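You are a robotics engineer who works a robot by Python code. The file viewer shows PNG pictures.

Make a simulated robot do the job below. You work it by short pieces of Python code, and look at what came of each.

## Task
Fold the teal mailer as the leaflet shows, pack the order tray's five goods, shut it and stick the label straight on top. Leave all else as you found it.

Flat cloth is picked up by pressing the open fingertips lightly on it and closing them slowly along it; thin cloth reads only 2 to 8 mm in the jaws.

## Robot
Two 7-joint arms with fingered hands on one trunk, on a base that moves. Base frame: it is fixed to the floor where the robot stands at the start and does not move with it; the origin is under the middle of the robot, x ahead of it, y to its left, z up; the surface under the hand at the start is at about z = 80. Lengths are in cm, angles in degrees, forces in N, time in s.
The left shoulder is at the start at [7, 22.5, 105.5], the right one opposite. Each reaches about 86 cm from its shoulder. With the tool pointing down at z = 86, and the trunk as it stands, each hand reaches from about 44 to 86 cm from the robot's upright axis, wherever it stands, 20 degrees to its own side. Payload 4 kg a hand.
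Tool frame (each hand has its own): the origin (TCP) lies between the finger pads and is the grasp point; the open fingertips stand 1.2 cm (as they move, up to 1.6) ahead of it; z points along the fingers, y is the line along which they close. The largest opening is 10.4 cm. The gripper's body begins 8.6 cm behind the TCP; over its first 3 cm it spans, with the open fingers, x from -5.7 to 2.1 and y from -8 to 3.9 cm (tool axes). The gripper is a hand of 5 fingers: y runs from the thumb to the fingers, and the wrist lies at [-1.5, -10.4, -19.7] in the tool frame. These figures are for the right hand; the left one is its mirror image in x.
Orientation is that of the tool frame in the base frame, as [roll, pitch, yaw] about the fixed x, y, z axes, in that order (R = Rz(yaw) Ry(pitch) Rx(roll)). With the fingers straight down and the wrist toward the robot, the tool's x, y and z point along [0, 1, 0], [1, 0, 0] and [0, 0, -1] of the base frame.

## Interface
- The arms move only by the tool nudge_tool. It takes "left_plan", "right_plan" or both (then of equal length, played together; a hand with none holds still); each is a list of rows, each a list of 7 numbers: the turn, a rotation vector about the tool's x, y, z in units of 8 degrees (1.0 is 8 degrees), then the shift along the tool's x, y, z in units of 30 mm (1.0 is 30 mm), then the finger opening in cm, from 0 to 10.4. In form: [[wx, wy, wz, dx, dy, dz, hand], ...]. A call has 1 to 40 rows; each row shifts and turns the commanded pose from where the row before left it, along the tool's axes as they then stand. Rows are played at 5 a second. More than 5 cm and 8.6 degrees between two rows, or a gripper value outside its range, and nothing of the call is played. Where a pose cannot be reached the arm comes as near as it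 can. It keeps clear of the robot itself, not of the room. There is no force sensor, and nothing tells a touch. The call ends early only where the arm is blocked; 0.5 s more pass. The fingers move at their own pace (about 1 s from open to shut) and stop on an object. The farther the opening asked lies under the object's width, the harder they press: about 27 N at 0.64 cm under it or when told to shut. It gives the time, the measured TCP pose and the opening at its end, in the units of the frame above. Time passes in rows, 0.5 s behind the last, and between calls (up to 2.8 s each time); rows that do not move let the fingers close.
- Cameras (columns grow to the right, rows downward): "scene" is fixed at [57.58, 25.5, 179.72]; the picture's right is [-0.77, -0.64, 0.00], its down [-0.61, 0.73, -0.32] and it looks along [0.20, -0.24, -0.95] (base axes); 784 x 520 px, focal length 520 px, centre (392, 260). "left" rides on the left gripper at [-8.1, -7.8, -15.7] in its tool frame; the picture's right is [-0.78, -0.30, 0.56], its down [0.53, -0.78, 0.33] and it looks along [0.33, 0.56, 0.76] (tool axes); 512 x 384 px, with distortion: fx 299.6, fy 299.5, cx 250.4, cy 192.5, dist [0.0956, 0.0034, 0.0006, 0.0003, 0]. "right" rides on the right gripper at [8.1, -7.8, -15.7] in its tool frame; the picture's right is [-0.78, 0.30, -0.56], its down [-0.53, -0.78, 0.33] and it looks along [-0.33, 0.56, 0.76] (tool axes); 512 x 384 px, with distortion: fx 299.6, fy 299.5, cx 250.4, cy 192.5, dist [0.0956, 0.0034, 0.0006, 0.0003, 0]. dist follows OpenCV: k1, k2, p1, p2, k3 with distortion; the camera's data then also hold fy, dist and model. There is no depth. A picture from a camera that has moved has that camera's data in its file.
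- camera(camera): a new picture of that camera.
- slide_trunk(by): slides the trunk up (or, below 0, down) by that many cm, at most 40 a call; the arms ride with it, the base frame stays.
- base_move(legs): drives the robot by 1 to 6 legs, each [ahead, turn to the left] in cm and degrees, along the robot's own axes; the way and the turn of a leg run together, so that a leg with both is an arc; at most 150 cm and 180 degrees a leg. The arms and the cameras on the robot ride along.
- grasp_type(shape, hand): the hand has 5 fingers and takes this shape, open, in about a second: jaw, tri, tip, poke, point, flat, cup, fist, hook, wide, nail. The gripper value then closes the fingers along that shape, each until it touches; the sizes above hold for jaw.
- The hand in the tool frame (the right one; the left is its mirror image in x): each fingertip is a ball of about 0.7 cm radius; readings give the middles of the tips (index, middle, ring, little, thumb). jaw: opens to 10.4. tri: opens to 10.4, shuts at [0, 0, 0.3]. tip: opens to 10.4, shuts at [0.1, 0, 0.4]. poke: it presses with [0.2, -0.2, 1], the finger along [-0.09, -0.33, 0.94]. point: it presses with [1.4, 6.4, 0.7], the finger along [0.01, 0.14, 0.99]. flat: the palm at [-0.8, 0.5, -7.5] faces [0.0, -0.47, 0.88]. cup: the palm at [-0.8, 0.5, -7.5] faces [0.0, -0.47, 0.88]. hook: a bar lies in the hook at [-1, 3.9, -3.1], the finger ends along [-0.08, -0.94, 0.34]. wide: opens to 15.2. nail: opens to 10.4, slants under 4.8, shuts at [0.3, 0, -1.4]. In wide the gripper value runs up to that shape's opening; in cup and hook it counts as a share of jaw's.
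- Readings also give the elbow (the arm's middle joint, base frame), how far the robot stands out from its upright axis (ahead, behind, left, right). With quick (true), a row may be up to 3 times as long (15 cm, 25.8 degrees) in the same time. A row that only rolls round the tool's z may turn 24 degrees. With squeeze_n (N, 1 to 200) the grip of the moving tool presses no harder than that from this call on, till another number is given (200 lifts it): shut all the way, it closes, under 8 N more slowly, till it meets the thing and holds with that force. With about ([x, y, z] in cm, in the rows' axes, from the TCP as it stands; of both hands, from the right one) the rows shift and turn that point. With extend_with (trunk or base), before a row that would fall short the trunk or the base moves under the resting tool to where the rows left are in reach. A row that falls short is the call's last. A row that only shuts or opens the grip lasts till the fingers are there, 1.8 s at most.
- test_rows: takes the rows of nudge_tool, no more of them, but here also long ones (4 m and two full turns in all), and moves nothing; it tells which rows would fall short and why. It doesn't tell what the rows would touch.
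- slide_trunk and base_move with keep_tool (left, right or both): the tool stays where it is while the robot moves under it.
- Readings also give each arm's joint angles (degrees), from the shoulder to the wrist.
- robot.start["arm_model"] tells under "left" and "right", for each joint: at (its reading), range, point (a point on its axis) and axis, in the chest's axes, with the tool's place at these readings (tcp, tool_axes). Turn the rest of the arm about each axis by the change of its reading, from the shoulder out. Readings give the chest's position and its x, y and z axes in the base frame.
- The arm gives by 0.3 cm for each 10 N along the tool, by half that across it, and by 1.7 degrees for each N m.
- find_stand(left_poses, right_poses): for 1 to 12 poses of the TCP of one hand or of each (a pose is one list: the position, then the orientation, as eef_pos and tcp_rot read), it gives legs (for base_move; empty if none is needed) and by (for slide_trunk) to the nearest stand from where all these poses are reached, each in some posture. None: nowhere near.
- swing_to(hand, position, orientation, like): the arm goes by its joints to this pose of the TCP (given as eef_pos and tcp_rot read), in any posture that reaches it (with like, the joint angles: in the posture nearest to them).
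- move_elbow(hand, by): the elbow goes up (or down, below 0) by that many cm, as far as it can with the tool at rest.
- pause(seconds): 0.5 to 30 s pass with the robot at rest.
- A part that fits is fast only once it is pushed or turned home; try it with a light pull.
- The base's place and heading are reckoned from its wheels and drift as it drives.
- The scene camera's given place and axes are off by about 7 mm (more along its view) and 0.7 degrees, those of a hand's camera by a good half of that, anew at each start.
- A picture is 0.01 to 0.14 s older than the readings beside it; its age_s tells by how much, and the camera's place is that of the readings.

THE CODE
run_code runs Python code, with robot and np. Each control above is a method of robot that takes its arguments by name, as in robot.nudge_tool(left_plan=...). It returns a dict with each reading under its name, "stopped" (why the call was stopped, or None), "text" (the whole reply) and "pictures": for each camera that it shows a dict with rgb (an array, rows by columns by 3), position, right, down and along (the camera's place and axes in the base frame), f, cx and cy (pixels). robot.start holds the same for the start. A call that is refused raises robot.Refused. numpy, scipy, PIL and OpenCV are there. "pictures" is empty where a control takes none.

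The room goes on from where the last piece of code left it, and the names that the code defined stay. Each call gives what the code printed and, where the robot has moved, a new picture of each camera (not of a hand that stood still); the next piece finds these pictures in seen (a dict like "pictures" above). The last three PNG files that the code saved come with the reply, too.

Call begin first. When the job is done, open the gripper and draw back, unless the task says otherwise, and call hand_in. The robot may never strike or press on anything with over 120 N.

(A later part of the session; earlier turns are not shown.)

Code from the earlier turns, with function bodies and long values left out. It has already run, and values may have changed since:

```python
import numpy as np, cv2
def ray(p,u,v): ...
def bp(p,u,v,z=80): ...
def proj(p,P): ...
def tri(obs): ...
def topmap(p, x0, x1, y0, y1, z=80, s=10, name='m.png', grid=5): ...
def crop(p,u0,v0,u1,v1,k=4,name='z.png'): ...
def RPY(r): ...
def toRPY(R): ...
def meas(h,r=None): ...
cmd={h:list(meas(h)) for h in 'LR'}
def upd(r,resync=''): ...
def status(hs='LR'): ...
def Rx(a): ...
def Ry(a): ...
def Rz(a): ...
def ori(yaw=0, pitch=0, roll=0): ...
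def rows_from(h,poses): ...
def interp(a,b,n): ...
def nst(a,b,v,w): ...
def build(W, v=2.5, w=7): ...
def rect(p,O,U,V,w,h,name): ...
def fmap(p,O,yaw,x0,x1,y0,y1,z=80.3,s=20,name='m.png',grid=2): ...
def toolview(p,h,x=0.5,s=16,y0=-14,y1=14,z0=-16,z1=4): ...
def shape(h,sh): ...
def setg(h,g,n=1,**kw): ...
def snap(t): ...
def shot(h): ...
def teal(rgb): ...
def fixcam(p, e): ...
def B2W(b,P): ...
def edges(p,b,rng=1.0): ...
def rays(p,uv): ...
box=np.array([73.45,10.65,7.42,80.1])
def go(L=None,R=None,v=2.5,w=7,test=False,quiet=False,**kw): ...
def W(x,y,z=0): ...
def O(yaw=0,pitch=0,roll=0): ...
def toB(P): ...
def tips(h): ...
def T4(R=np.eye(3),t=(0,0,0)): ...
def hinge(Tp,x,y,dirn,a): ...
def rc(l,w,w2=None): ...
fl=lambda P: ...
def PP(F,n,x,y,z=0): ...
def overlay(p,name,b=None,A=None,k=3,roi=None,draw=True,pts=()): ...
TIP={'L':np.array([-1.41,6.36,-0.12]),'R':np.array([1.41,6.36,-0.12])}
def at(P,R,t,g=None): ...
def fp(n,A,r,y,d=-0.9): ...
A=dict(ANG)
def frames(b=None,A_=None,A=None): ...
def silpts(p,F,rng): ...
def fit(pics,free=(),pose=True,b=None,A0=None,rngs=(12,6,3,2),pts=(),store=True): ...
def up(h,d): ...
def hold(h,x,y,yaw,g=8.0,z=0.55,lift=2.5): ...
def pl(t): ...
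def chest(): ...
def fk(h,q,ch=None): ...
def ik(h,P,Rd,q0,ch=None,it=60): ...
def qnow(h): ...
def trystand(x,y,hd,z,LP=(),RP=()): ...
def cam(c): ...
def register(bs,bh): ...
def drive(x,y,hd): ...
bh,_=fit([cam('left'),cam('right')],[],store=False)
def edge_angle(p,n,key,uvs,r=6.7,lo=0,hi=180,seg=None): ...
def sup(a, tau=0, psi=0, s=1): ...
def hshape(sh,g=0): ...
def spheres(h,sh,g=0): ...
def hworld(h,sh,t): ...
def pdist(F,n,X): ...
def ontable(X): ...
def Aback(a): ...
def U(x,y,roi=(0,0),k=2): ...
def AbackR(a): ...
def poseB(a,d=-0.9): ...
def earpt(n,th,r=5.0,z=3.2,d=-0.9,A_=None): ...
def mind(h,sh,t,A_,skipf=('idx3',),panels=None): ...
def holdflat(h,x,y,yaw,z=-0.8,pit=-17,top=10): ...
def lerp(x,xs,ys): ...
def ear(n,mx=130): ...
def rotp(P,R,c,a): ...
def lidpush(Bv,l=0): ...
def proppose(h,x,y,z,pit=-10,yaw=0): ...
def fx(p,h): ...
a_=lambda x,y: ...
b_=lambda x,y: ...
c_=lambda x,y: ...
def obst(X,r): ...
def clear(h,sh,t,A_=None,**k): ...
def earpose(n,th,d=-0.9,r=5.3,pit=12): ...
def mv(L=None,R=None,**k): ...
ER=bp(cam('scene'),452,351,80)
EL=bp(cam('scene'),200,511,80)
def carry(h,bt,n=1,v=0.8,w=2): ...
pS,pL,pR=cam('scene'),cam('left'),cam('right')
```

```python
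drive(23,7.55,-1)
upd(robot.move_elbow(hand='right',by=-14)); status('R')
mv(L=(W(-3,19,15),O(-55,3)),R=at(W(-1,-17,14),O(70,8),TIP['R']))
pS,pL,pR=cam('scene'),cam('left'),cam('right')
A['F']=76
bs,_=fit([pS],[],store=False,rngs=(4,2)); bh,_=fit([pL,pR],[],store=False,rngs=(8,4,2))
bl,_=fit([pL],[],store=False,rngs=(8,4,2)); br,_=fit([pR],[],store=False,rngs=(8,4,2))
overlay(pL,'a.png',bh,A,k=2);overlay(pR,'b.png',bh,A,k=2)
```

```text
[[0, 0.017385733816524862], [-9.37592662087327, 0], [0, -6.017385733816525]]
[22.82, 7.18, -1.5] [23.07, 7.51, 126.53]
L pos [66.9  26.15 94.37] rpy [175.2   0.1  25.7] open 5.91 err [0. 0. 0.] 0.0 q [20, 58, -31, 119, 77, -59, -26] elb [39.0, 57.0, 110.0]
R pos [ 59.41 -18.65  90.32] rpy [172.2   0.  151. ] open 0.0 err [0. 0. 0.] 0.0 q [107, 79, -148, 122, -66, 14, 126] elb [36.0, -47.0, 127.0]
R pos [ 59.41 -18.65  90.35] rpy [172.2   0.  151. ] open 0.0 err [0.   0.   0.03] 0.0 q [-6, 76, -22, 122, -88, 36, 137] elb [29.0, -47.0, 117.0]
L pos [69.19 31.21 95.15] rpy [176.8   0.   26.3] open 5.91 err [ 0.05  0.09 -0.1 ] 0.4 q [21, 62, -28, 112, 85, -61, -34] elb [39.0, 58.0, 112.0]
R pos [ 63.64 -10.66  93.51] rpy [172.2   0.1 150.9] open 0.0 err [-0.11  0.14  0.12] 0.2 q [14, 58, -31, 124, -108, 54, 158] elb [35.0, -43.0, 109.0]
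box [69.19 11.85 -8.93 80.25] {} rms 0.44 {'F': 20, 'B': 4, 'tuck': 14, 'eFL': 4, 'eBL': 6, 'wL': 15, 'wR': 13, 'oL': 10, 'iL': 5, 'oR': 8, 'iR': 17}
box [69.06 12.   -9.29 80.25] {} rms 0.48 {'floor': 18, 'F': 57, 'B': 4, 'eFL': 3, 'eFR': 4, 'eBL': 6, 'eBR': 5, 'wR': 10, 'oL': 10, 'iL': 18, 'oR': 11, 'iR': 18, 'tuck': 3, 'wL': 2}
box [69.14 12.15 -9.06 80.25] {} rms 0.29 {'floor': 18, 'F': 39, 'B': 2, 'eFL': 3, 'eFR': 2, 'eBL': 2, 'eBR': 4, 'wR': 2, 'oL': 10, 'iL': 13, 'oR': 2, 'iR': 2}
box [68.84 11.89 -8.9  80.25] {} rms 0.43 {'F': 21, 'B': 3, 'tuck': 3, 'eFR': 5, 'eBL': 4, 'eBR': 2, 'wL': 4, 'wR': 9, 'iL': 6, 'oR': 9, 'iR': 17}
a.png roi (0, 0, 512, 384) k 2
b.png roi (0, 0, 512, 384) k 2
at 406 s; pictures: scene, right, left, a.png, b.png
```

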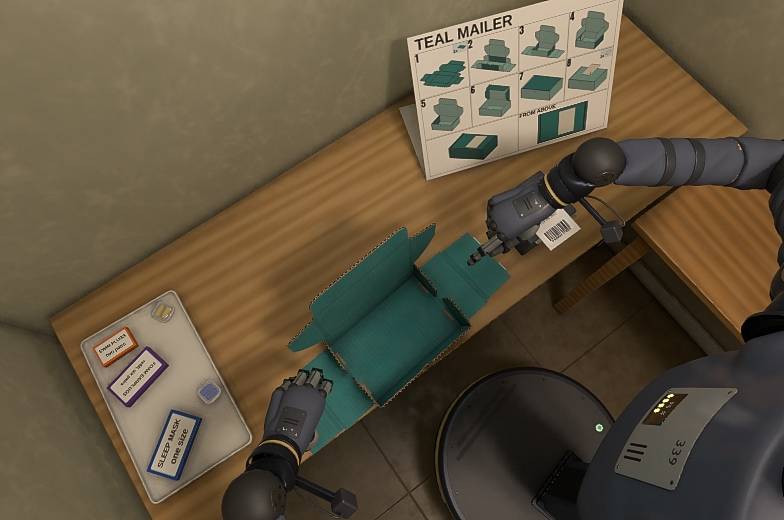

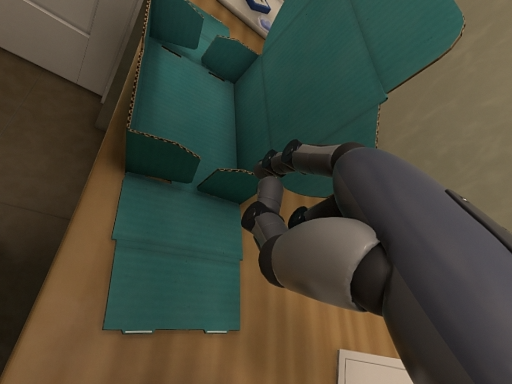

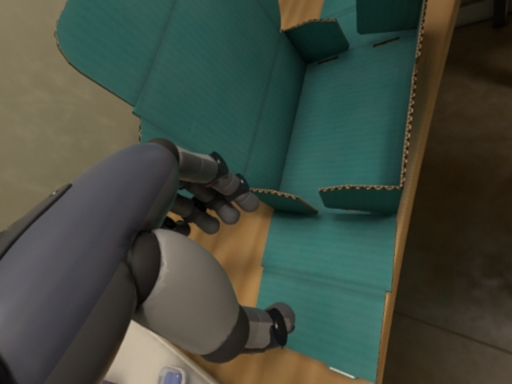

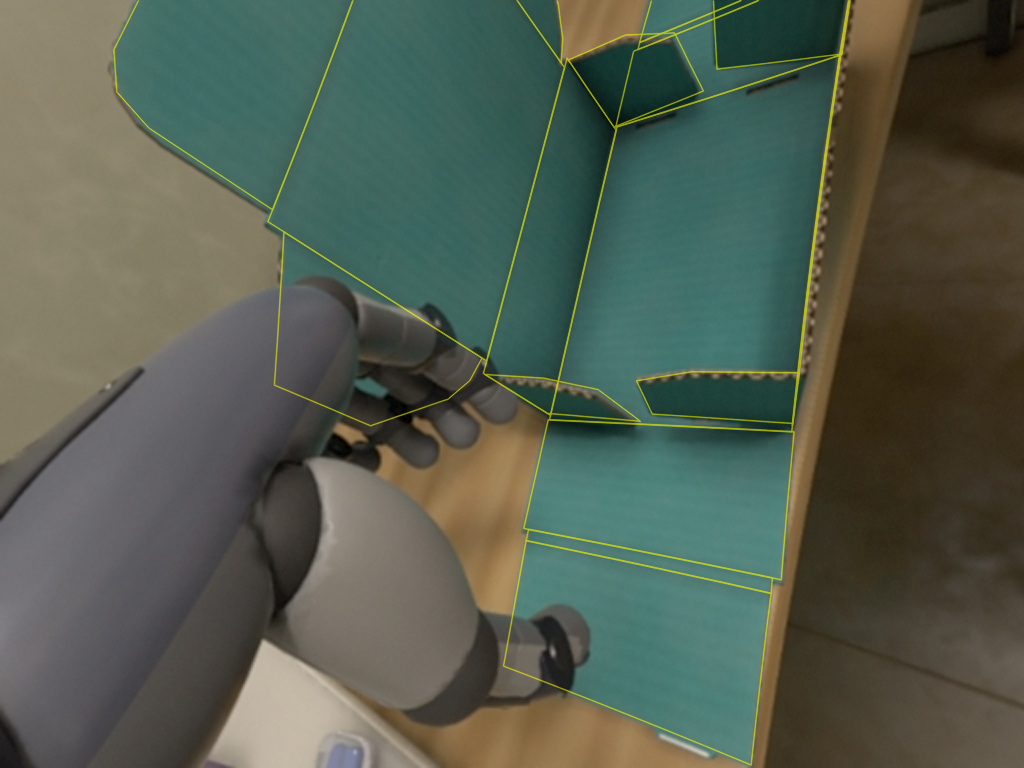

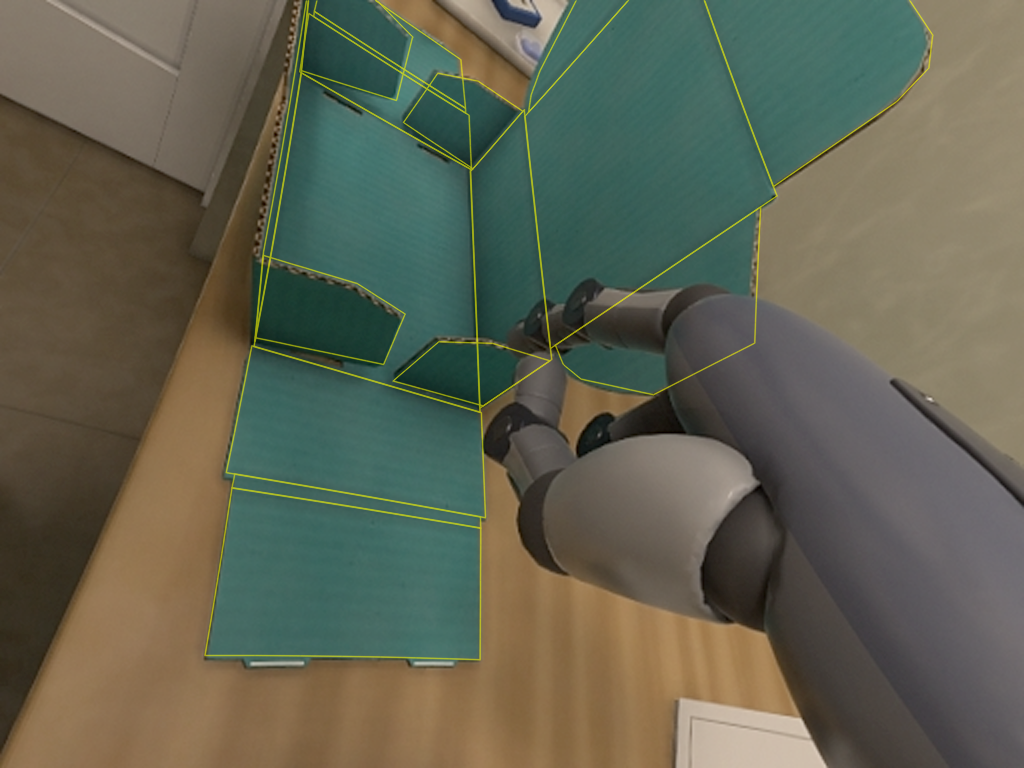

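```python
bh[2]=-9.05; register(bs,bh)
mv(R=(cmd['R'][0]+[-3,-1,7],))
Pt=np.array([60,-12,101.]); Rt=ori(25,0)
q,e,_=ik('R',Pt,Rt,[70,40,-80,120,50,-80,60]); print(q,e)
r=upd(robot.swing_to(hand='right',position=Pt.tolist(),orientation=toRPY(Rt).tolist(),like=q.tolist()),'R'); status('R')
```

```text
scene shift [-0.13  0.15 -0.12  0.  ]
R pos [ 60.73 -11.56 100.57] rpy [172.   0. 151.] open 0.0 err [-0.02  0.24  0.18] 0.0 q [15, 67, -23, 134, -100, 57, 165] elb [34.0, -45.0, 114.0]
[ 63.89  72.43 -78.19 144.    46.66 -64.09  52.46] 1.1469319307660069
Traceback (most recent call last):
  File "code83", line 6, in <module>
    r=upd(robot.swing_to(hand='right',position=Pt.tolist(),orientation=toRPY(Rt).tolist(),like=q.tolist()),'R'); status('R')
          ~~~~~~~~~~~~~~^^^^^^^^^^^^^^^^^^^^^^^^^^^^^^^^^^^^^^^^^^^^^^^^^^^^^^^^^^^^^^^^^^^^^^^^^^^^^^^^^^
Refused: it found no way there; nothing moved
at 408 s; pictures: scene, right
```

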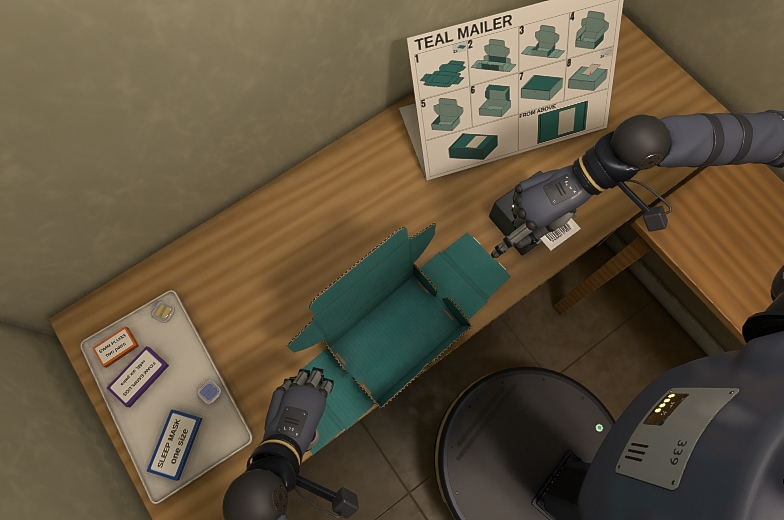

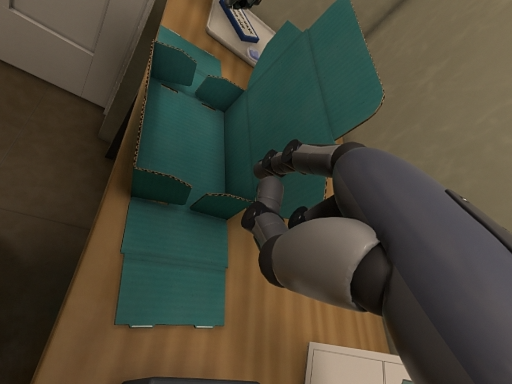

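```python
def jpath(h,qs,step=6):
    q0=qnow(h); out=[]
    for q1 in qs:
        q1=np.array(q1,float); n=int(np.ceil(np.abs(q1-q0).max()/step))
        for t in np.arange(1,n+1)/n:
            p,R,_,_=fk(h,q0+(q1-q0)*t); out.append((p,R))
        q0=q1
    return out
q=qnow('R'); a=q[:4].tolist()
P=jpath('R',[a+[-100,-20,165],a+[70,-20,-5]],step=10)
X=np.array([hworld('R','point',t)[1] for t in P]).reshape(-1,3); print(X.min(0),X.max(0))
if X[:,2].min()>97: mv(R=P,v=4.5,w=8)
```

```text
[ 48.92 -23.89 105.04] [ 76.75  -1.89 133.22]
R pos [ 68.8   -7.32 111.96] rpy [136.    3.6 139.1] open 0.0 err [-0.03 -0.08  0.21] 0.4 q [7, 21, 8, 134, -109, 67, 151] elb [34.0, -27.0, 96.0]
at 415 s; pictures: scene, right
```

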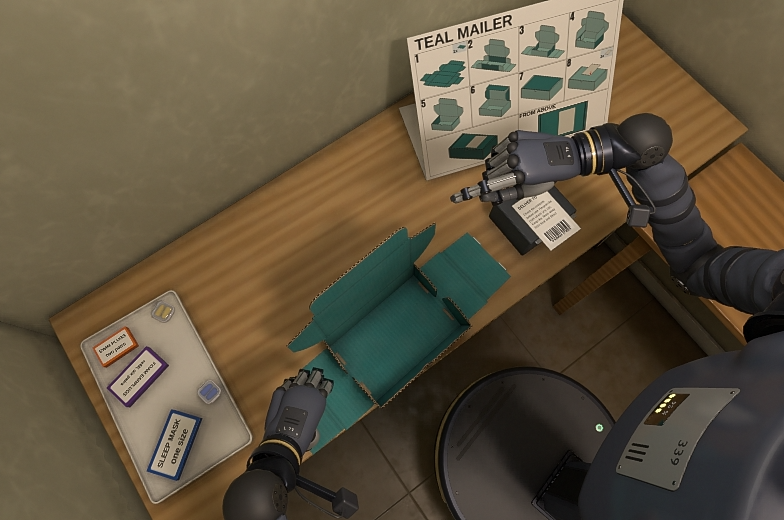

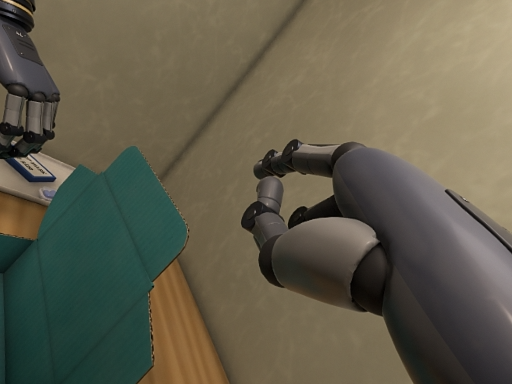

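```python
done=False
for Pt,Rt in [(np.array([66,-10,102.]),ori(30,15)),(np.array([66,-8,100.]),ori(40,25)),(np.array([66,-8,106.]),ori(45,40)),(np.array([64,-6,97.]),ori(45,10))]:
    q,e,_=ik('R',Pt,Rt,[40,40,-50,120,60,-60,20]); print(np.round(q),e)
    try:
        r=upd(robot.swing_to(hand='right',position=Pt.tolist(),orientation=toRPY(Rt).tolist(),like=q.tolist()),'R'); status('R'); break
    except robot.Refused as ex: print(ex)
```

```text
[ 26.  64. -40. 140.  38. -56.  37.] 0.0006618571000284484
R pos [ 66.09  -9.89 102.  ] rpy [164.9   0.  119.8] open 0.0 err [0. 0. 0.] 0.0 q [26, 64, -40, 140, 38, -56, 37] elb [37.0, -45.0, 114.0]
at 419 s; pictures: scene, right
```

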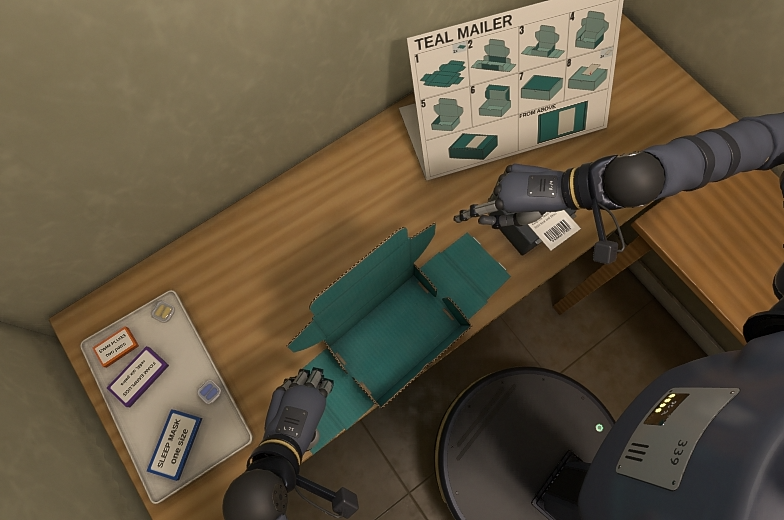

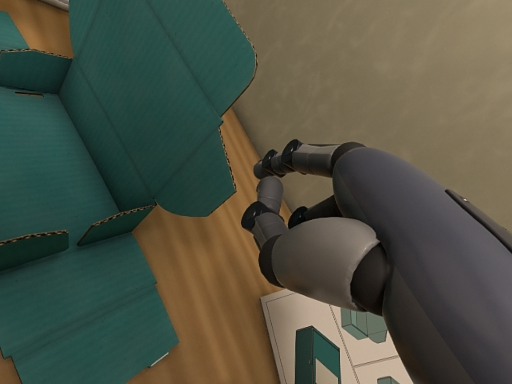

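```python
shape('R','jaw'); setg('R',8)
mv(L=(W(-2,24,13),O(-55,3)),quiet=True)
Rh=ori(72.5,0)
mv(R=[(W(-3,-10,15),ori(55,5)),(W(-3.2,-0.5,12),Rh)],quiet=True)
mv(R=(W(-3.2,-0.5,1.9),Rh),v=1.5)
bt=np.array([64.5,12.6,-13.8,80.25])
mv(R=(B2W(bt,[-6.1,-0.5,1.9]),Rh),v=0.6)
pS,pR=cam('scene'),cam('right')
fit([pS],['F'],b=bt,rngs=(12,6,3,2)); overlay(pS,'b.png',A=A,k=3)
```

```text
R pos [65.62 11.97 82.07] rpy [-179.9    0.   162.9] open 8.12 err [-0.2  -0.04 -0.08] 0.4 q [39, 21, -71, 96, 50, -55, -10] elb [49.0, -26.0, 103.0]
R pos [58.08 13.37 82.11] rpy [-179.9   -0.3  162.7] open 8.14 err [-0.38 -0.2  -0.04] 0.4 q [32, 22, -73, 108, 37, -59, 0] elb [46.0, -26.0, 100.0]
box [ 64.06  12.45 -14.1   80.25] {'F': np.float64(77.7)} rms 0.39 {'F': 14, 'B': 3, 'tuck': 1, 'eFL': 5, 'eBL': 5, 'wL': 2, 'wR': 8, 'oL': 9, 'iL': 12, 'oR': 4, 'iR': 10}
b.png roi (249, 209, 570, 501) k 3
at 429 s; pictures: scene, right, left, b.png
```

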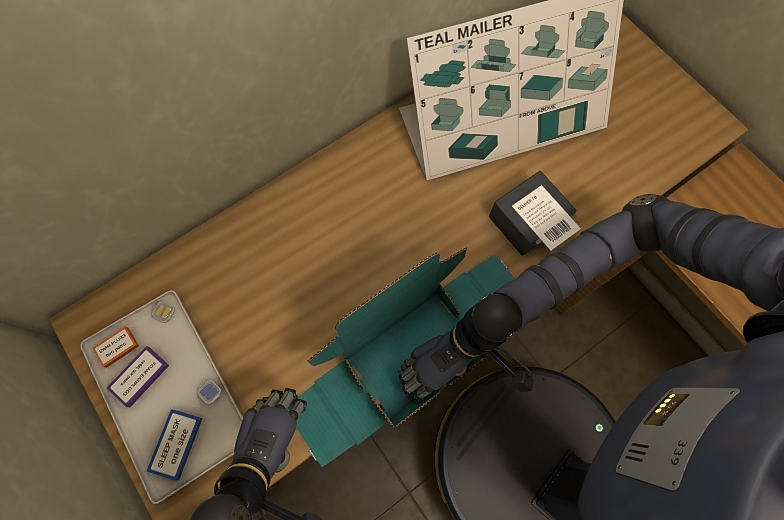

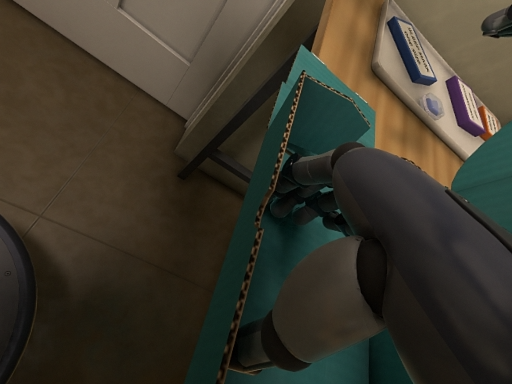

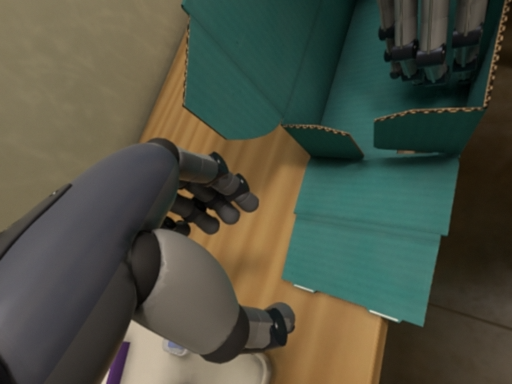

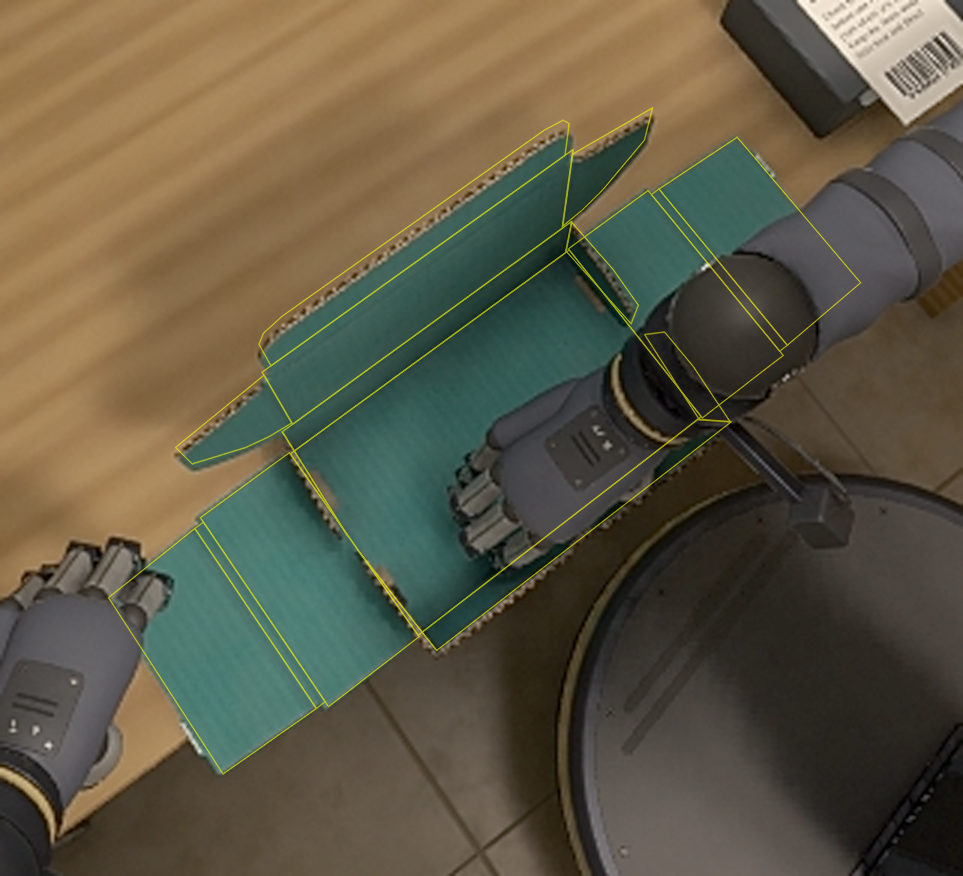

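```python
go(R=[(W(-3.5,-1,2.2),None),(W(-0.5,-2.5,2.2),O(88,0))],v=1.2,quiet=True)
go(R=(W(-0.5,-2.5,0.5),),v=0.6)
shape('L','point'); TIP['L']=np.array([-1.37,6.3,-0.05])
fit([cam('scene'),cam('left')],['B','lid','F'],rngs=(4,2))
Rl=O(-10,35)
mv(L=[at(W(-10,20,9),O(-30,20),TIP['L']),at(fp('F',{'F':76},5.2,-5,-2.2),Rl,TIP['L'])],v=2)
mv(L=[at(fp('F',{'F':a},5.2,-5),Rl,TIP['L']) for a in (76,84,90,93)],v=0.5)
overlay(cam('right'),'c.png',A={**A,'F':92},k=1)
go(L=at(fp('F',{'F':76},5.2,-5,-2.2),Rl,TIP['L']),v=0.8)
A['F']=87
overlay(cam('right'),'a.png',A=A,k=2);overlay(cam('scene'),'b.png',A=A,k=3)
```

```text
R pos [62.79 10.24 81.45] rpy [179.6   0.2 164.1] open 8.03 err [-0.18  0.09  0.7 ] 0.5 q [36, 26, -71, 102, 48, -53, -10] elb [47.0, -28.0, 102.0]
box [ 64.13  12.53 -13.95  80.25] {'B': np.float64(88.6), 'lid': np.float64(-0.0), 'F': np.float64(76.7)} rms 0.50 {'F': 26, 'B': 8, 'tuck': 12, 'eFL': 7, 'eFR': 1, 'eBL': 9, 'eBR': 1, 'wL': 26, 'wR': 11, 'oL': 15, 'iL': 18, 'oR': 6, 'iR': 5}
L pos [51.31 22.93 80.94] rpy [144.8  -0.2  66.1] open 0.0 err [ 0.05 -0.26 -0.17] 0.3 q [-52, 8, 0, 119, 109, -18, -110] elb [6.0, 35.0, 105.0]
L pos [53.71 22.52 81.78] rpy [144.8  -0.1  66. ] open 0.0 err [-0.24 -0.   -0.06] 0.2 q [-48, 18, -7, 120, 107, -7, -102] elb [9.0, 40.0, 104.0]
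c.png roi (0, 0, 512, 384) k 1
L pos [51.22 22.87 80.96] rpy [145.   -0.2  66. ] open 9.59 err [-0.04 -0.32 -0.15] 0.2 q [-52, 8, 0, 119, 110, -17, -111] elb [6.0, 35.0, 105.0]
a.png roi (0, 0, 512, 384) k 2
b.png roi (249, 211, 569, 501) k 3
at 441 s; pictures: scene, right, left, c.png, a.png, b.png
```

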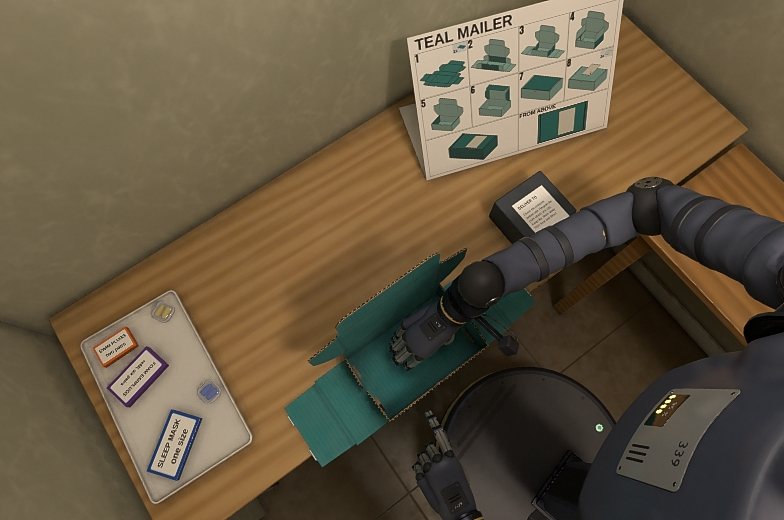

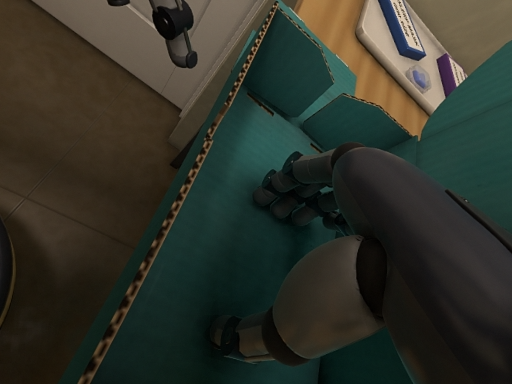

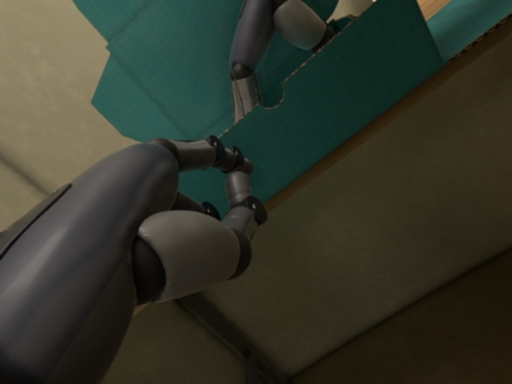

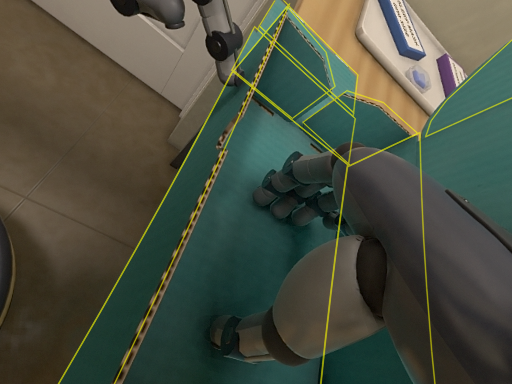

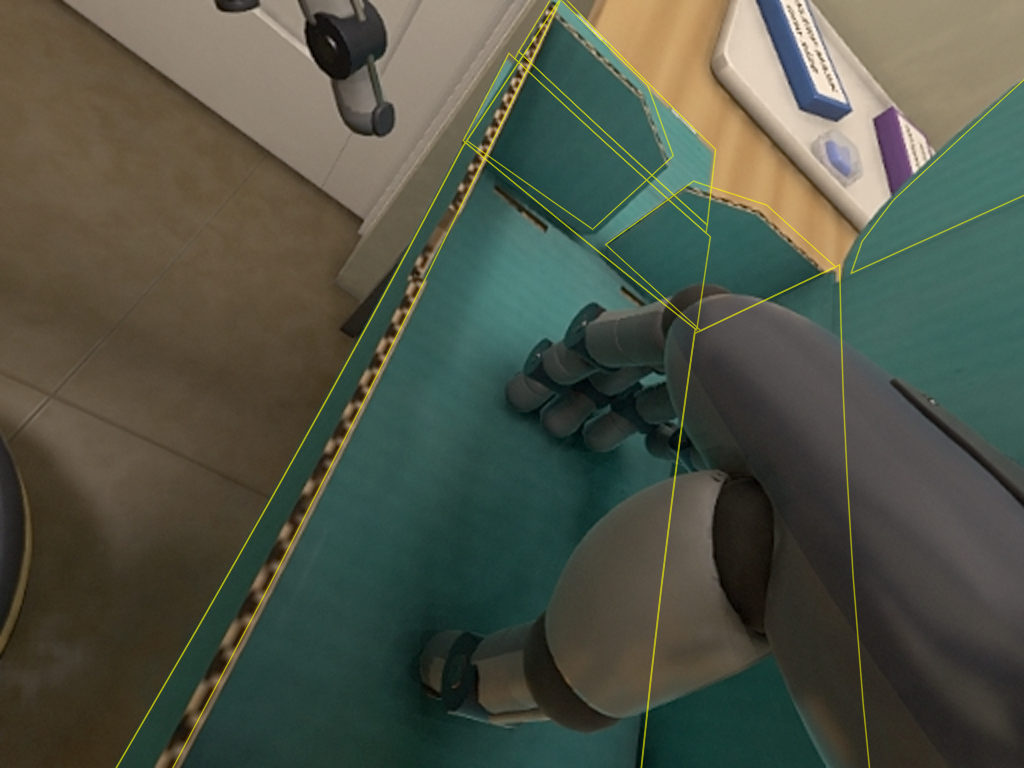

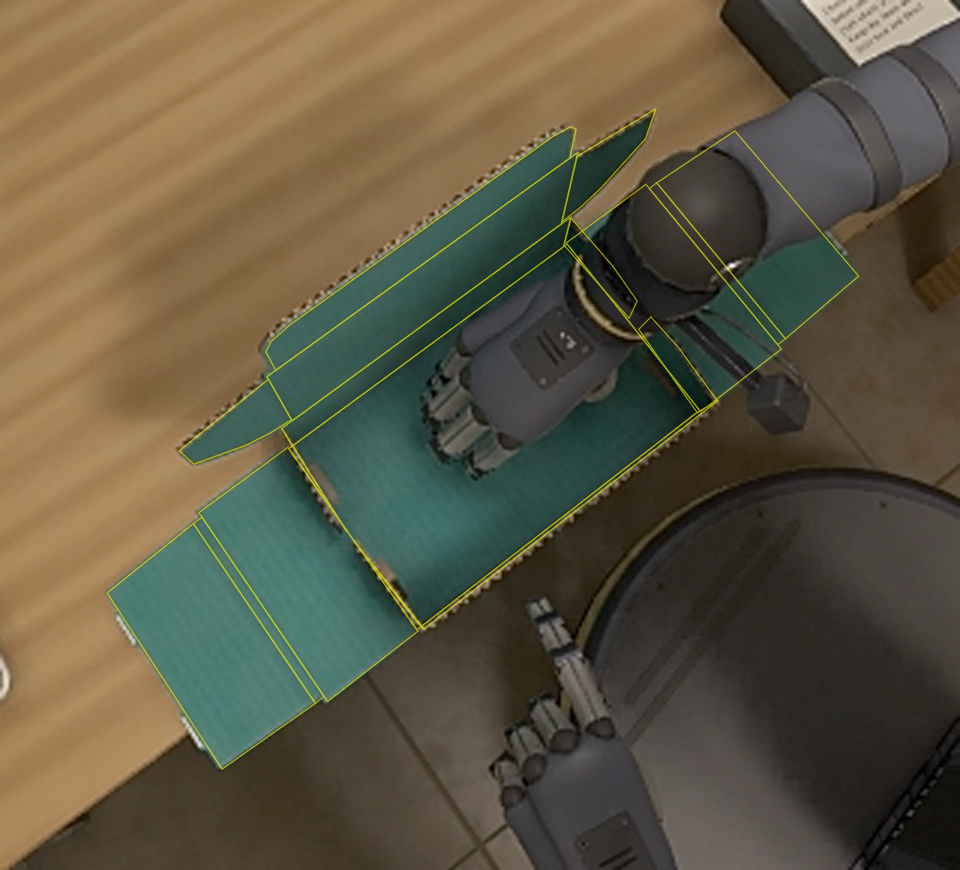

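```python
def Aside(h,o,c): return {**A,'o'+h:o,'r'+h:c*0.52,'i'+h:c*0.48}
def flap_pose(h,o,c,d=-0.9,x=-4.7,r=4.6,pit=None):
    s_=1 if h=='L' else -1
    return at(fp('i'+h,Aside(h,o,c),r,-s_*x,d),O(0,pit or lerp(o,[0,90],[64,56])),TIP[h])
pre=[at(W(-11,18,3),O(-5,45),TIP['L']),flap_pose('L',0,0,-2.0,-9),flap_pose('L',0,0,-2.0)]
arc=[flap_pose('L',o,o/6) for o in (0,8,16,24,32,40,48,55)]
for o in (0,30,60,90): clear('L','point',flap_pose('L',o,o/6),Aside('L',o,o/6),lab=o,other=('R','jaw',(*meas('R'),8)))
print(toB(ER),toB(EL))
go(L=pre+arc+[flap_pose('L',90,15),flap_pose('L',90,90)],test=True)
```

```text
0 L iL:idx2 -0.8,idx3 -0.8 | table:idx3 -1.3
30 L iL:idx2 -0.7,idx3 -0.7
60 L iL:idx2 -0.4,idx3 -0.4
90 L iL:idx3 -0.0,idx2 0.2
[-3.81 -6.41 -0.25] [ 0.62 46.46 -0.25]
every row is in reach
at 441 s; pictures: scene
```

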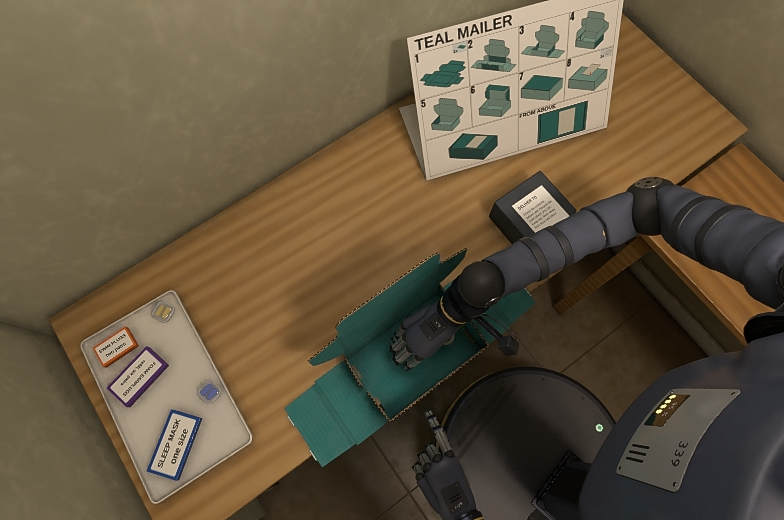

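```python
pS=cam('scene'); fmap(pS,box,box[2],-10,10,-32,32,z=80.0,s=20,name='m.png')
def flap_pose(h,o,c,d=None,x=None,r=4.6,pit=None):
    s_=1 if h=='L' else -1
    d=lerp(o,[0,60,90],[-1.55,-1.3,-0.9]) if d is None else d; x=lerp(o,[8,25],[-5.0,-4.6]) if x is None else x
    return at(fp('i'+h,Aside(h,o,c),r,-s_*x,d),O(0,pit or lerp(o,[0,90],[64,56])),TIP[h])
pre=[at(W(-11,18,3),O(-5,45),TIP['L']),flap_pose('L',0,0,-2.2,-9)]
mv(L=pre,v=2)
```

```text
L pos [58.95 39.19 72.27] rpy [115.9  -0.3  75.9] open 9.59 err [ 0.24 -0.11 -0.1 ] 0.4 q [-18, 3, 30, 58, 143, -74, -145] elb [22.0, 33.0, 95.0]
at 444 s; pictures: scene, left, m.png
```

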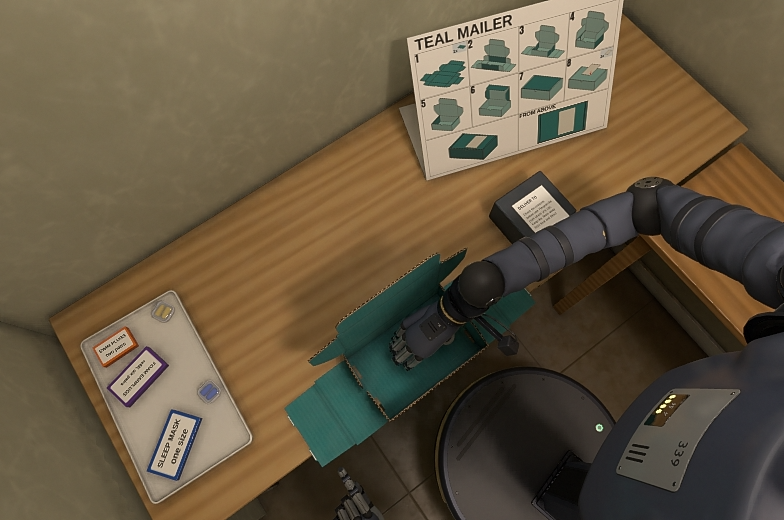

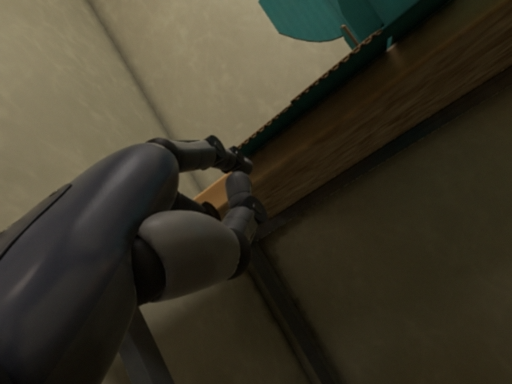

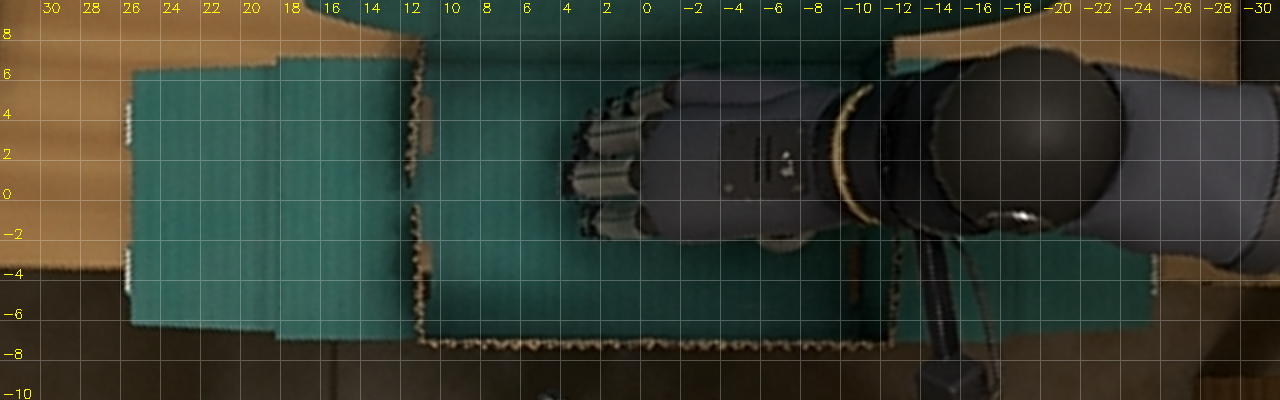

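```python
mv(L=[flap_pose('L',0,0,-2.1)],v=1,quiet=True)
mv(L=[flap_pose('L',o,o/6) for o in (0,8,16,24,32,40,48,55)],v=0.9)
pS,pL,pR=cam('scene'),cam('left'),cam('right')
fit([pS,pR],['oL','rL'],A0=Aside('L',55,9),rngs=(8,4,2)); overlay(pS,'b.png',A=A,k=3);overlay(pR,'a.png',A=A,k=2)
```

```text
L pos [61.37 33.89 84.42] rpy [120.6   0.   76.2] open 0.0 err [-0.03  0.03 -0.09] 0.3 q [-34, -2, 22, 102, 135, -44, -128] elb [14.0, 30.0, 98.0]
box [ 64.13  12.46 -13.94  80.25] {'oL': np.float64(55.4), 'rL': np.float64(2.8)} rms 0.53 {'floor': 9, 'F': 31, 'B': 4, 'tuck': 13, 'eFR': 4, 'eBL': 5, 'eBR': 1, 'wL': 16, 'wR': 12, 'oL': 5, 'iL': 21, 'oR': 3, 'iR': 5}
b.png roi (269, 211, 569, 478) k 3
a.png roi (0, 0, 512, 384) k 2
at 451 s; pictures: scene, left, b.png, a.png
```

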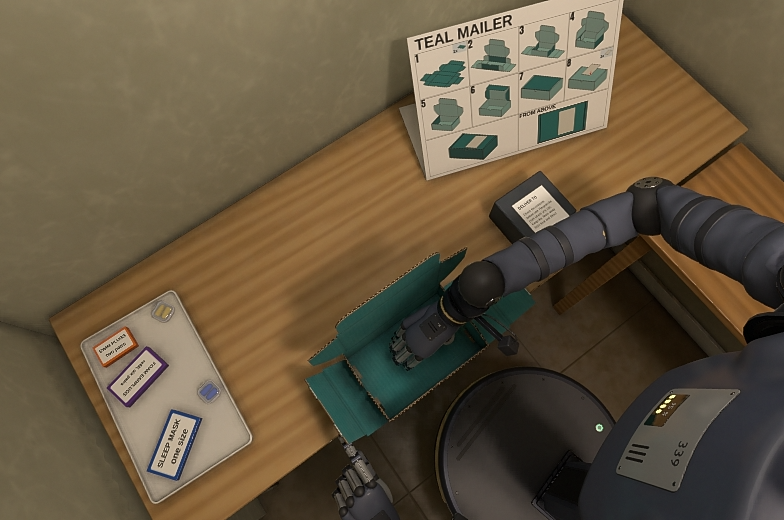

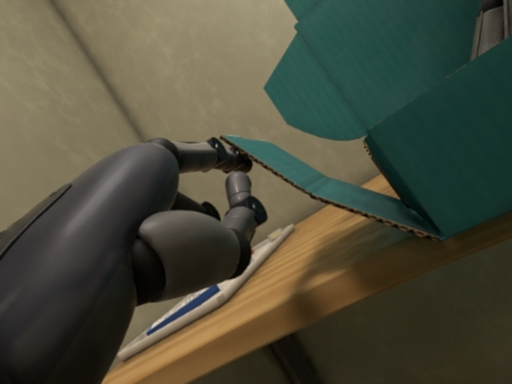

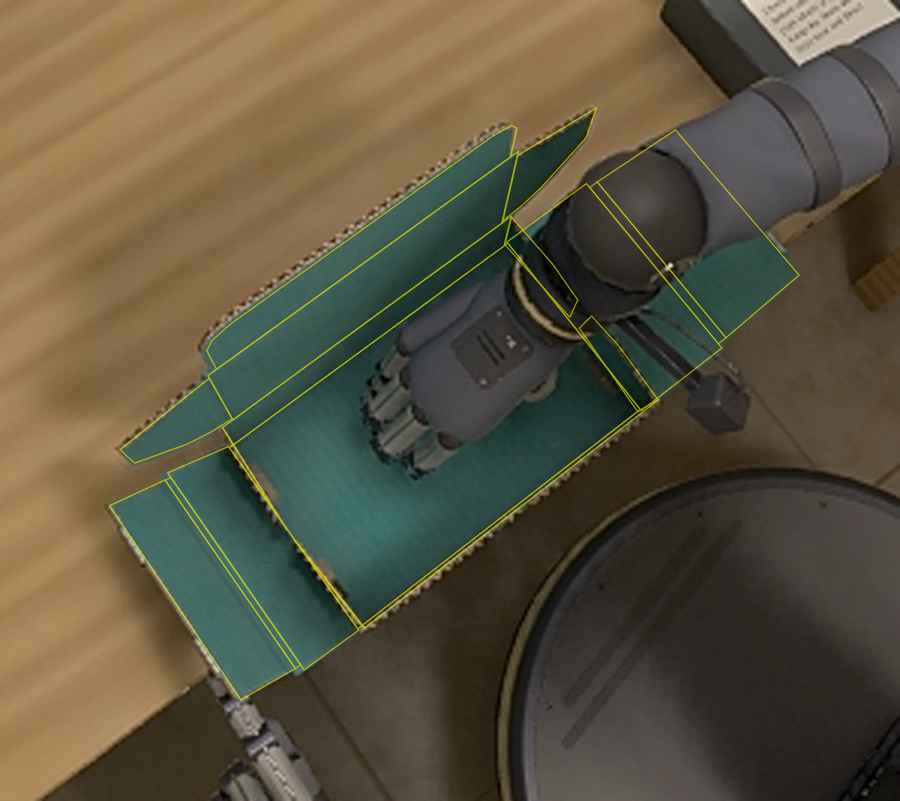

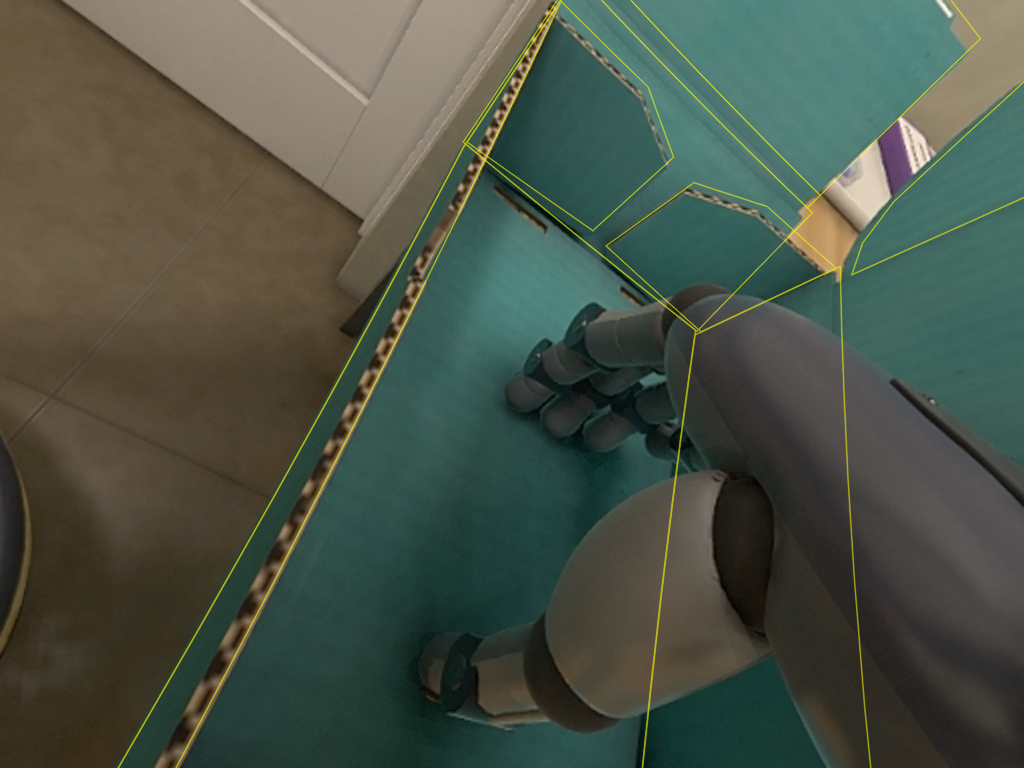

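```python
mv(L=[flap_pose('L',o,c) for o,c in ((58,15),(65,16),(72,18),(79,19),(85,20),(90,22))],v=0.7)
pS,pL,pR=cam('scene'),cam('left'),cam('right')
A.update(Aside('L',89,22))
overlay(pL,'b.png',A=A,k=2);overlay(pR,'a.png',A=A,k=2);overlay(pS,'c.png',A=A,k=3)
```

```text
L pos [59.18 25.82 87.11] rpy [123.8   0.   76.5] open 9.61 err [0.09 0.15 0.07] 0.5 q [-43, -2, 7, 114, 141, -29, -140] elb [9.0, 29.0, 101.0]
b.png roi (0, 0, 512, 384) k 2
a.png roi (0, 0, 512, 384) k 2
c.png roi (273, 211, 569, 455) k 3
at 454 s; pictures: scene, left, b.png, a.png, c.png
```

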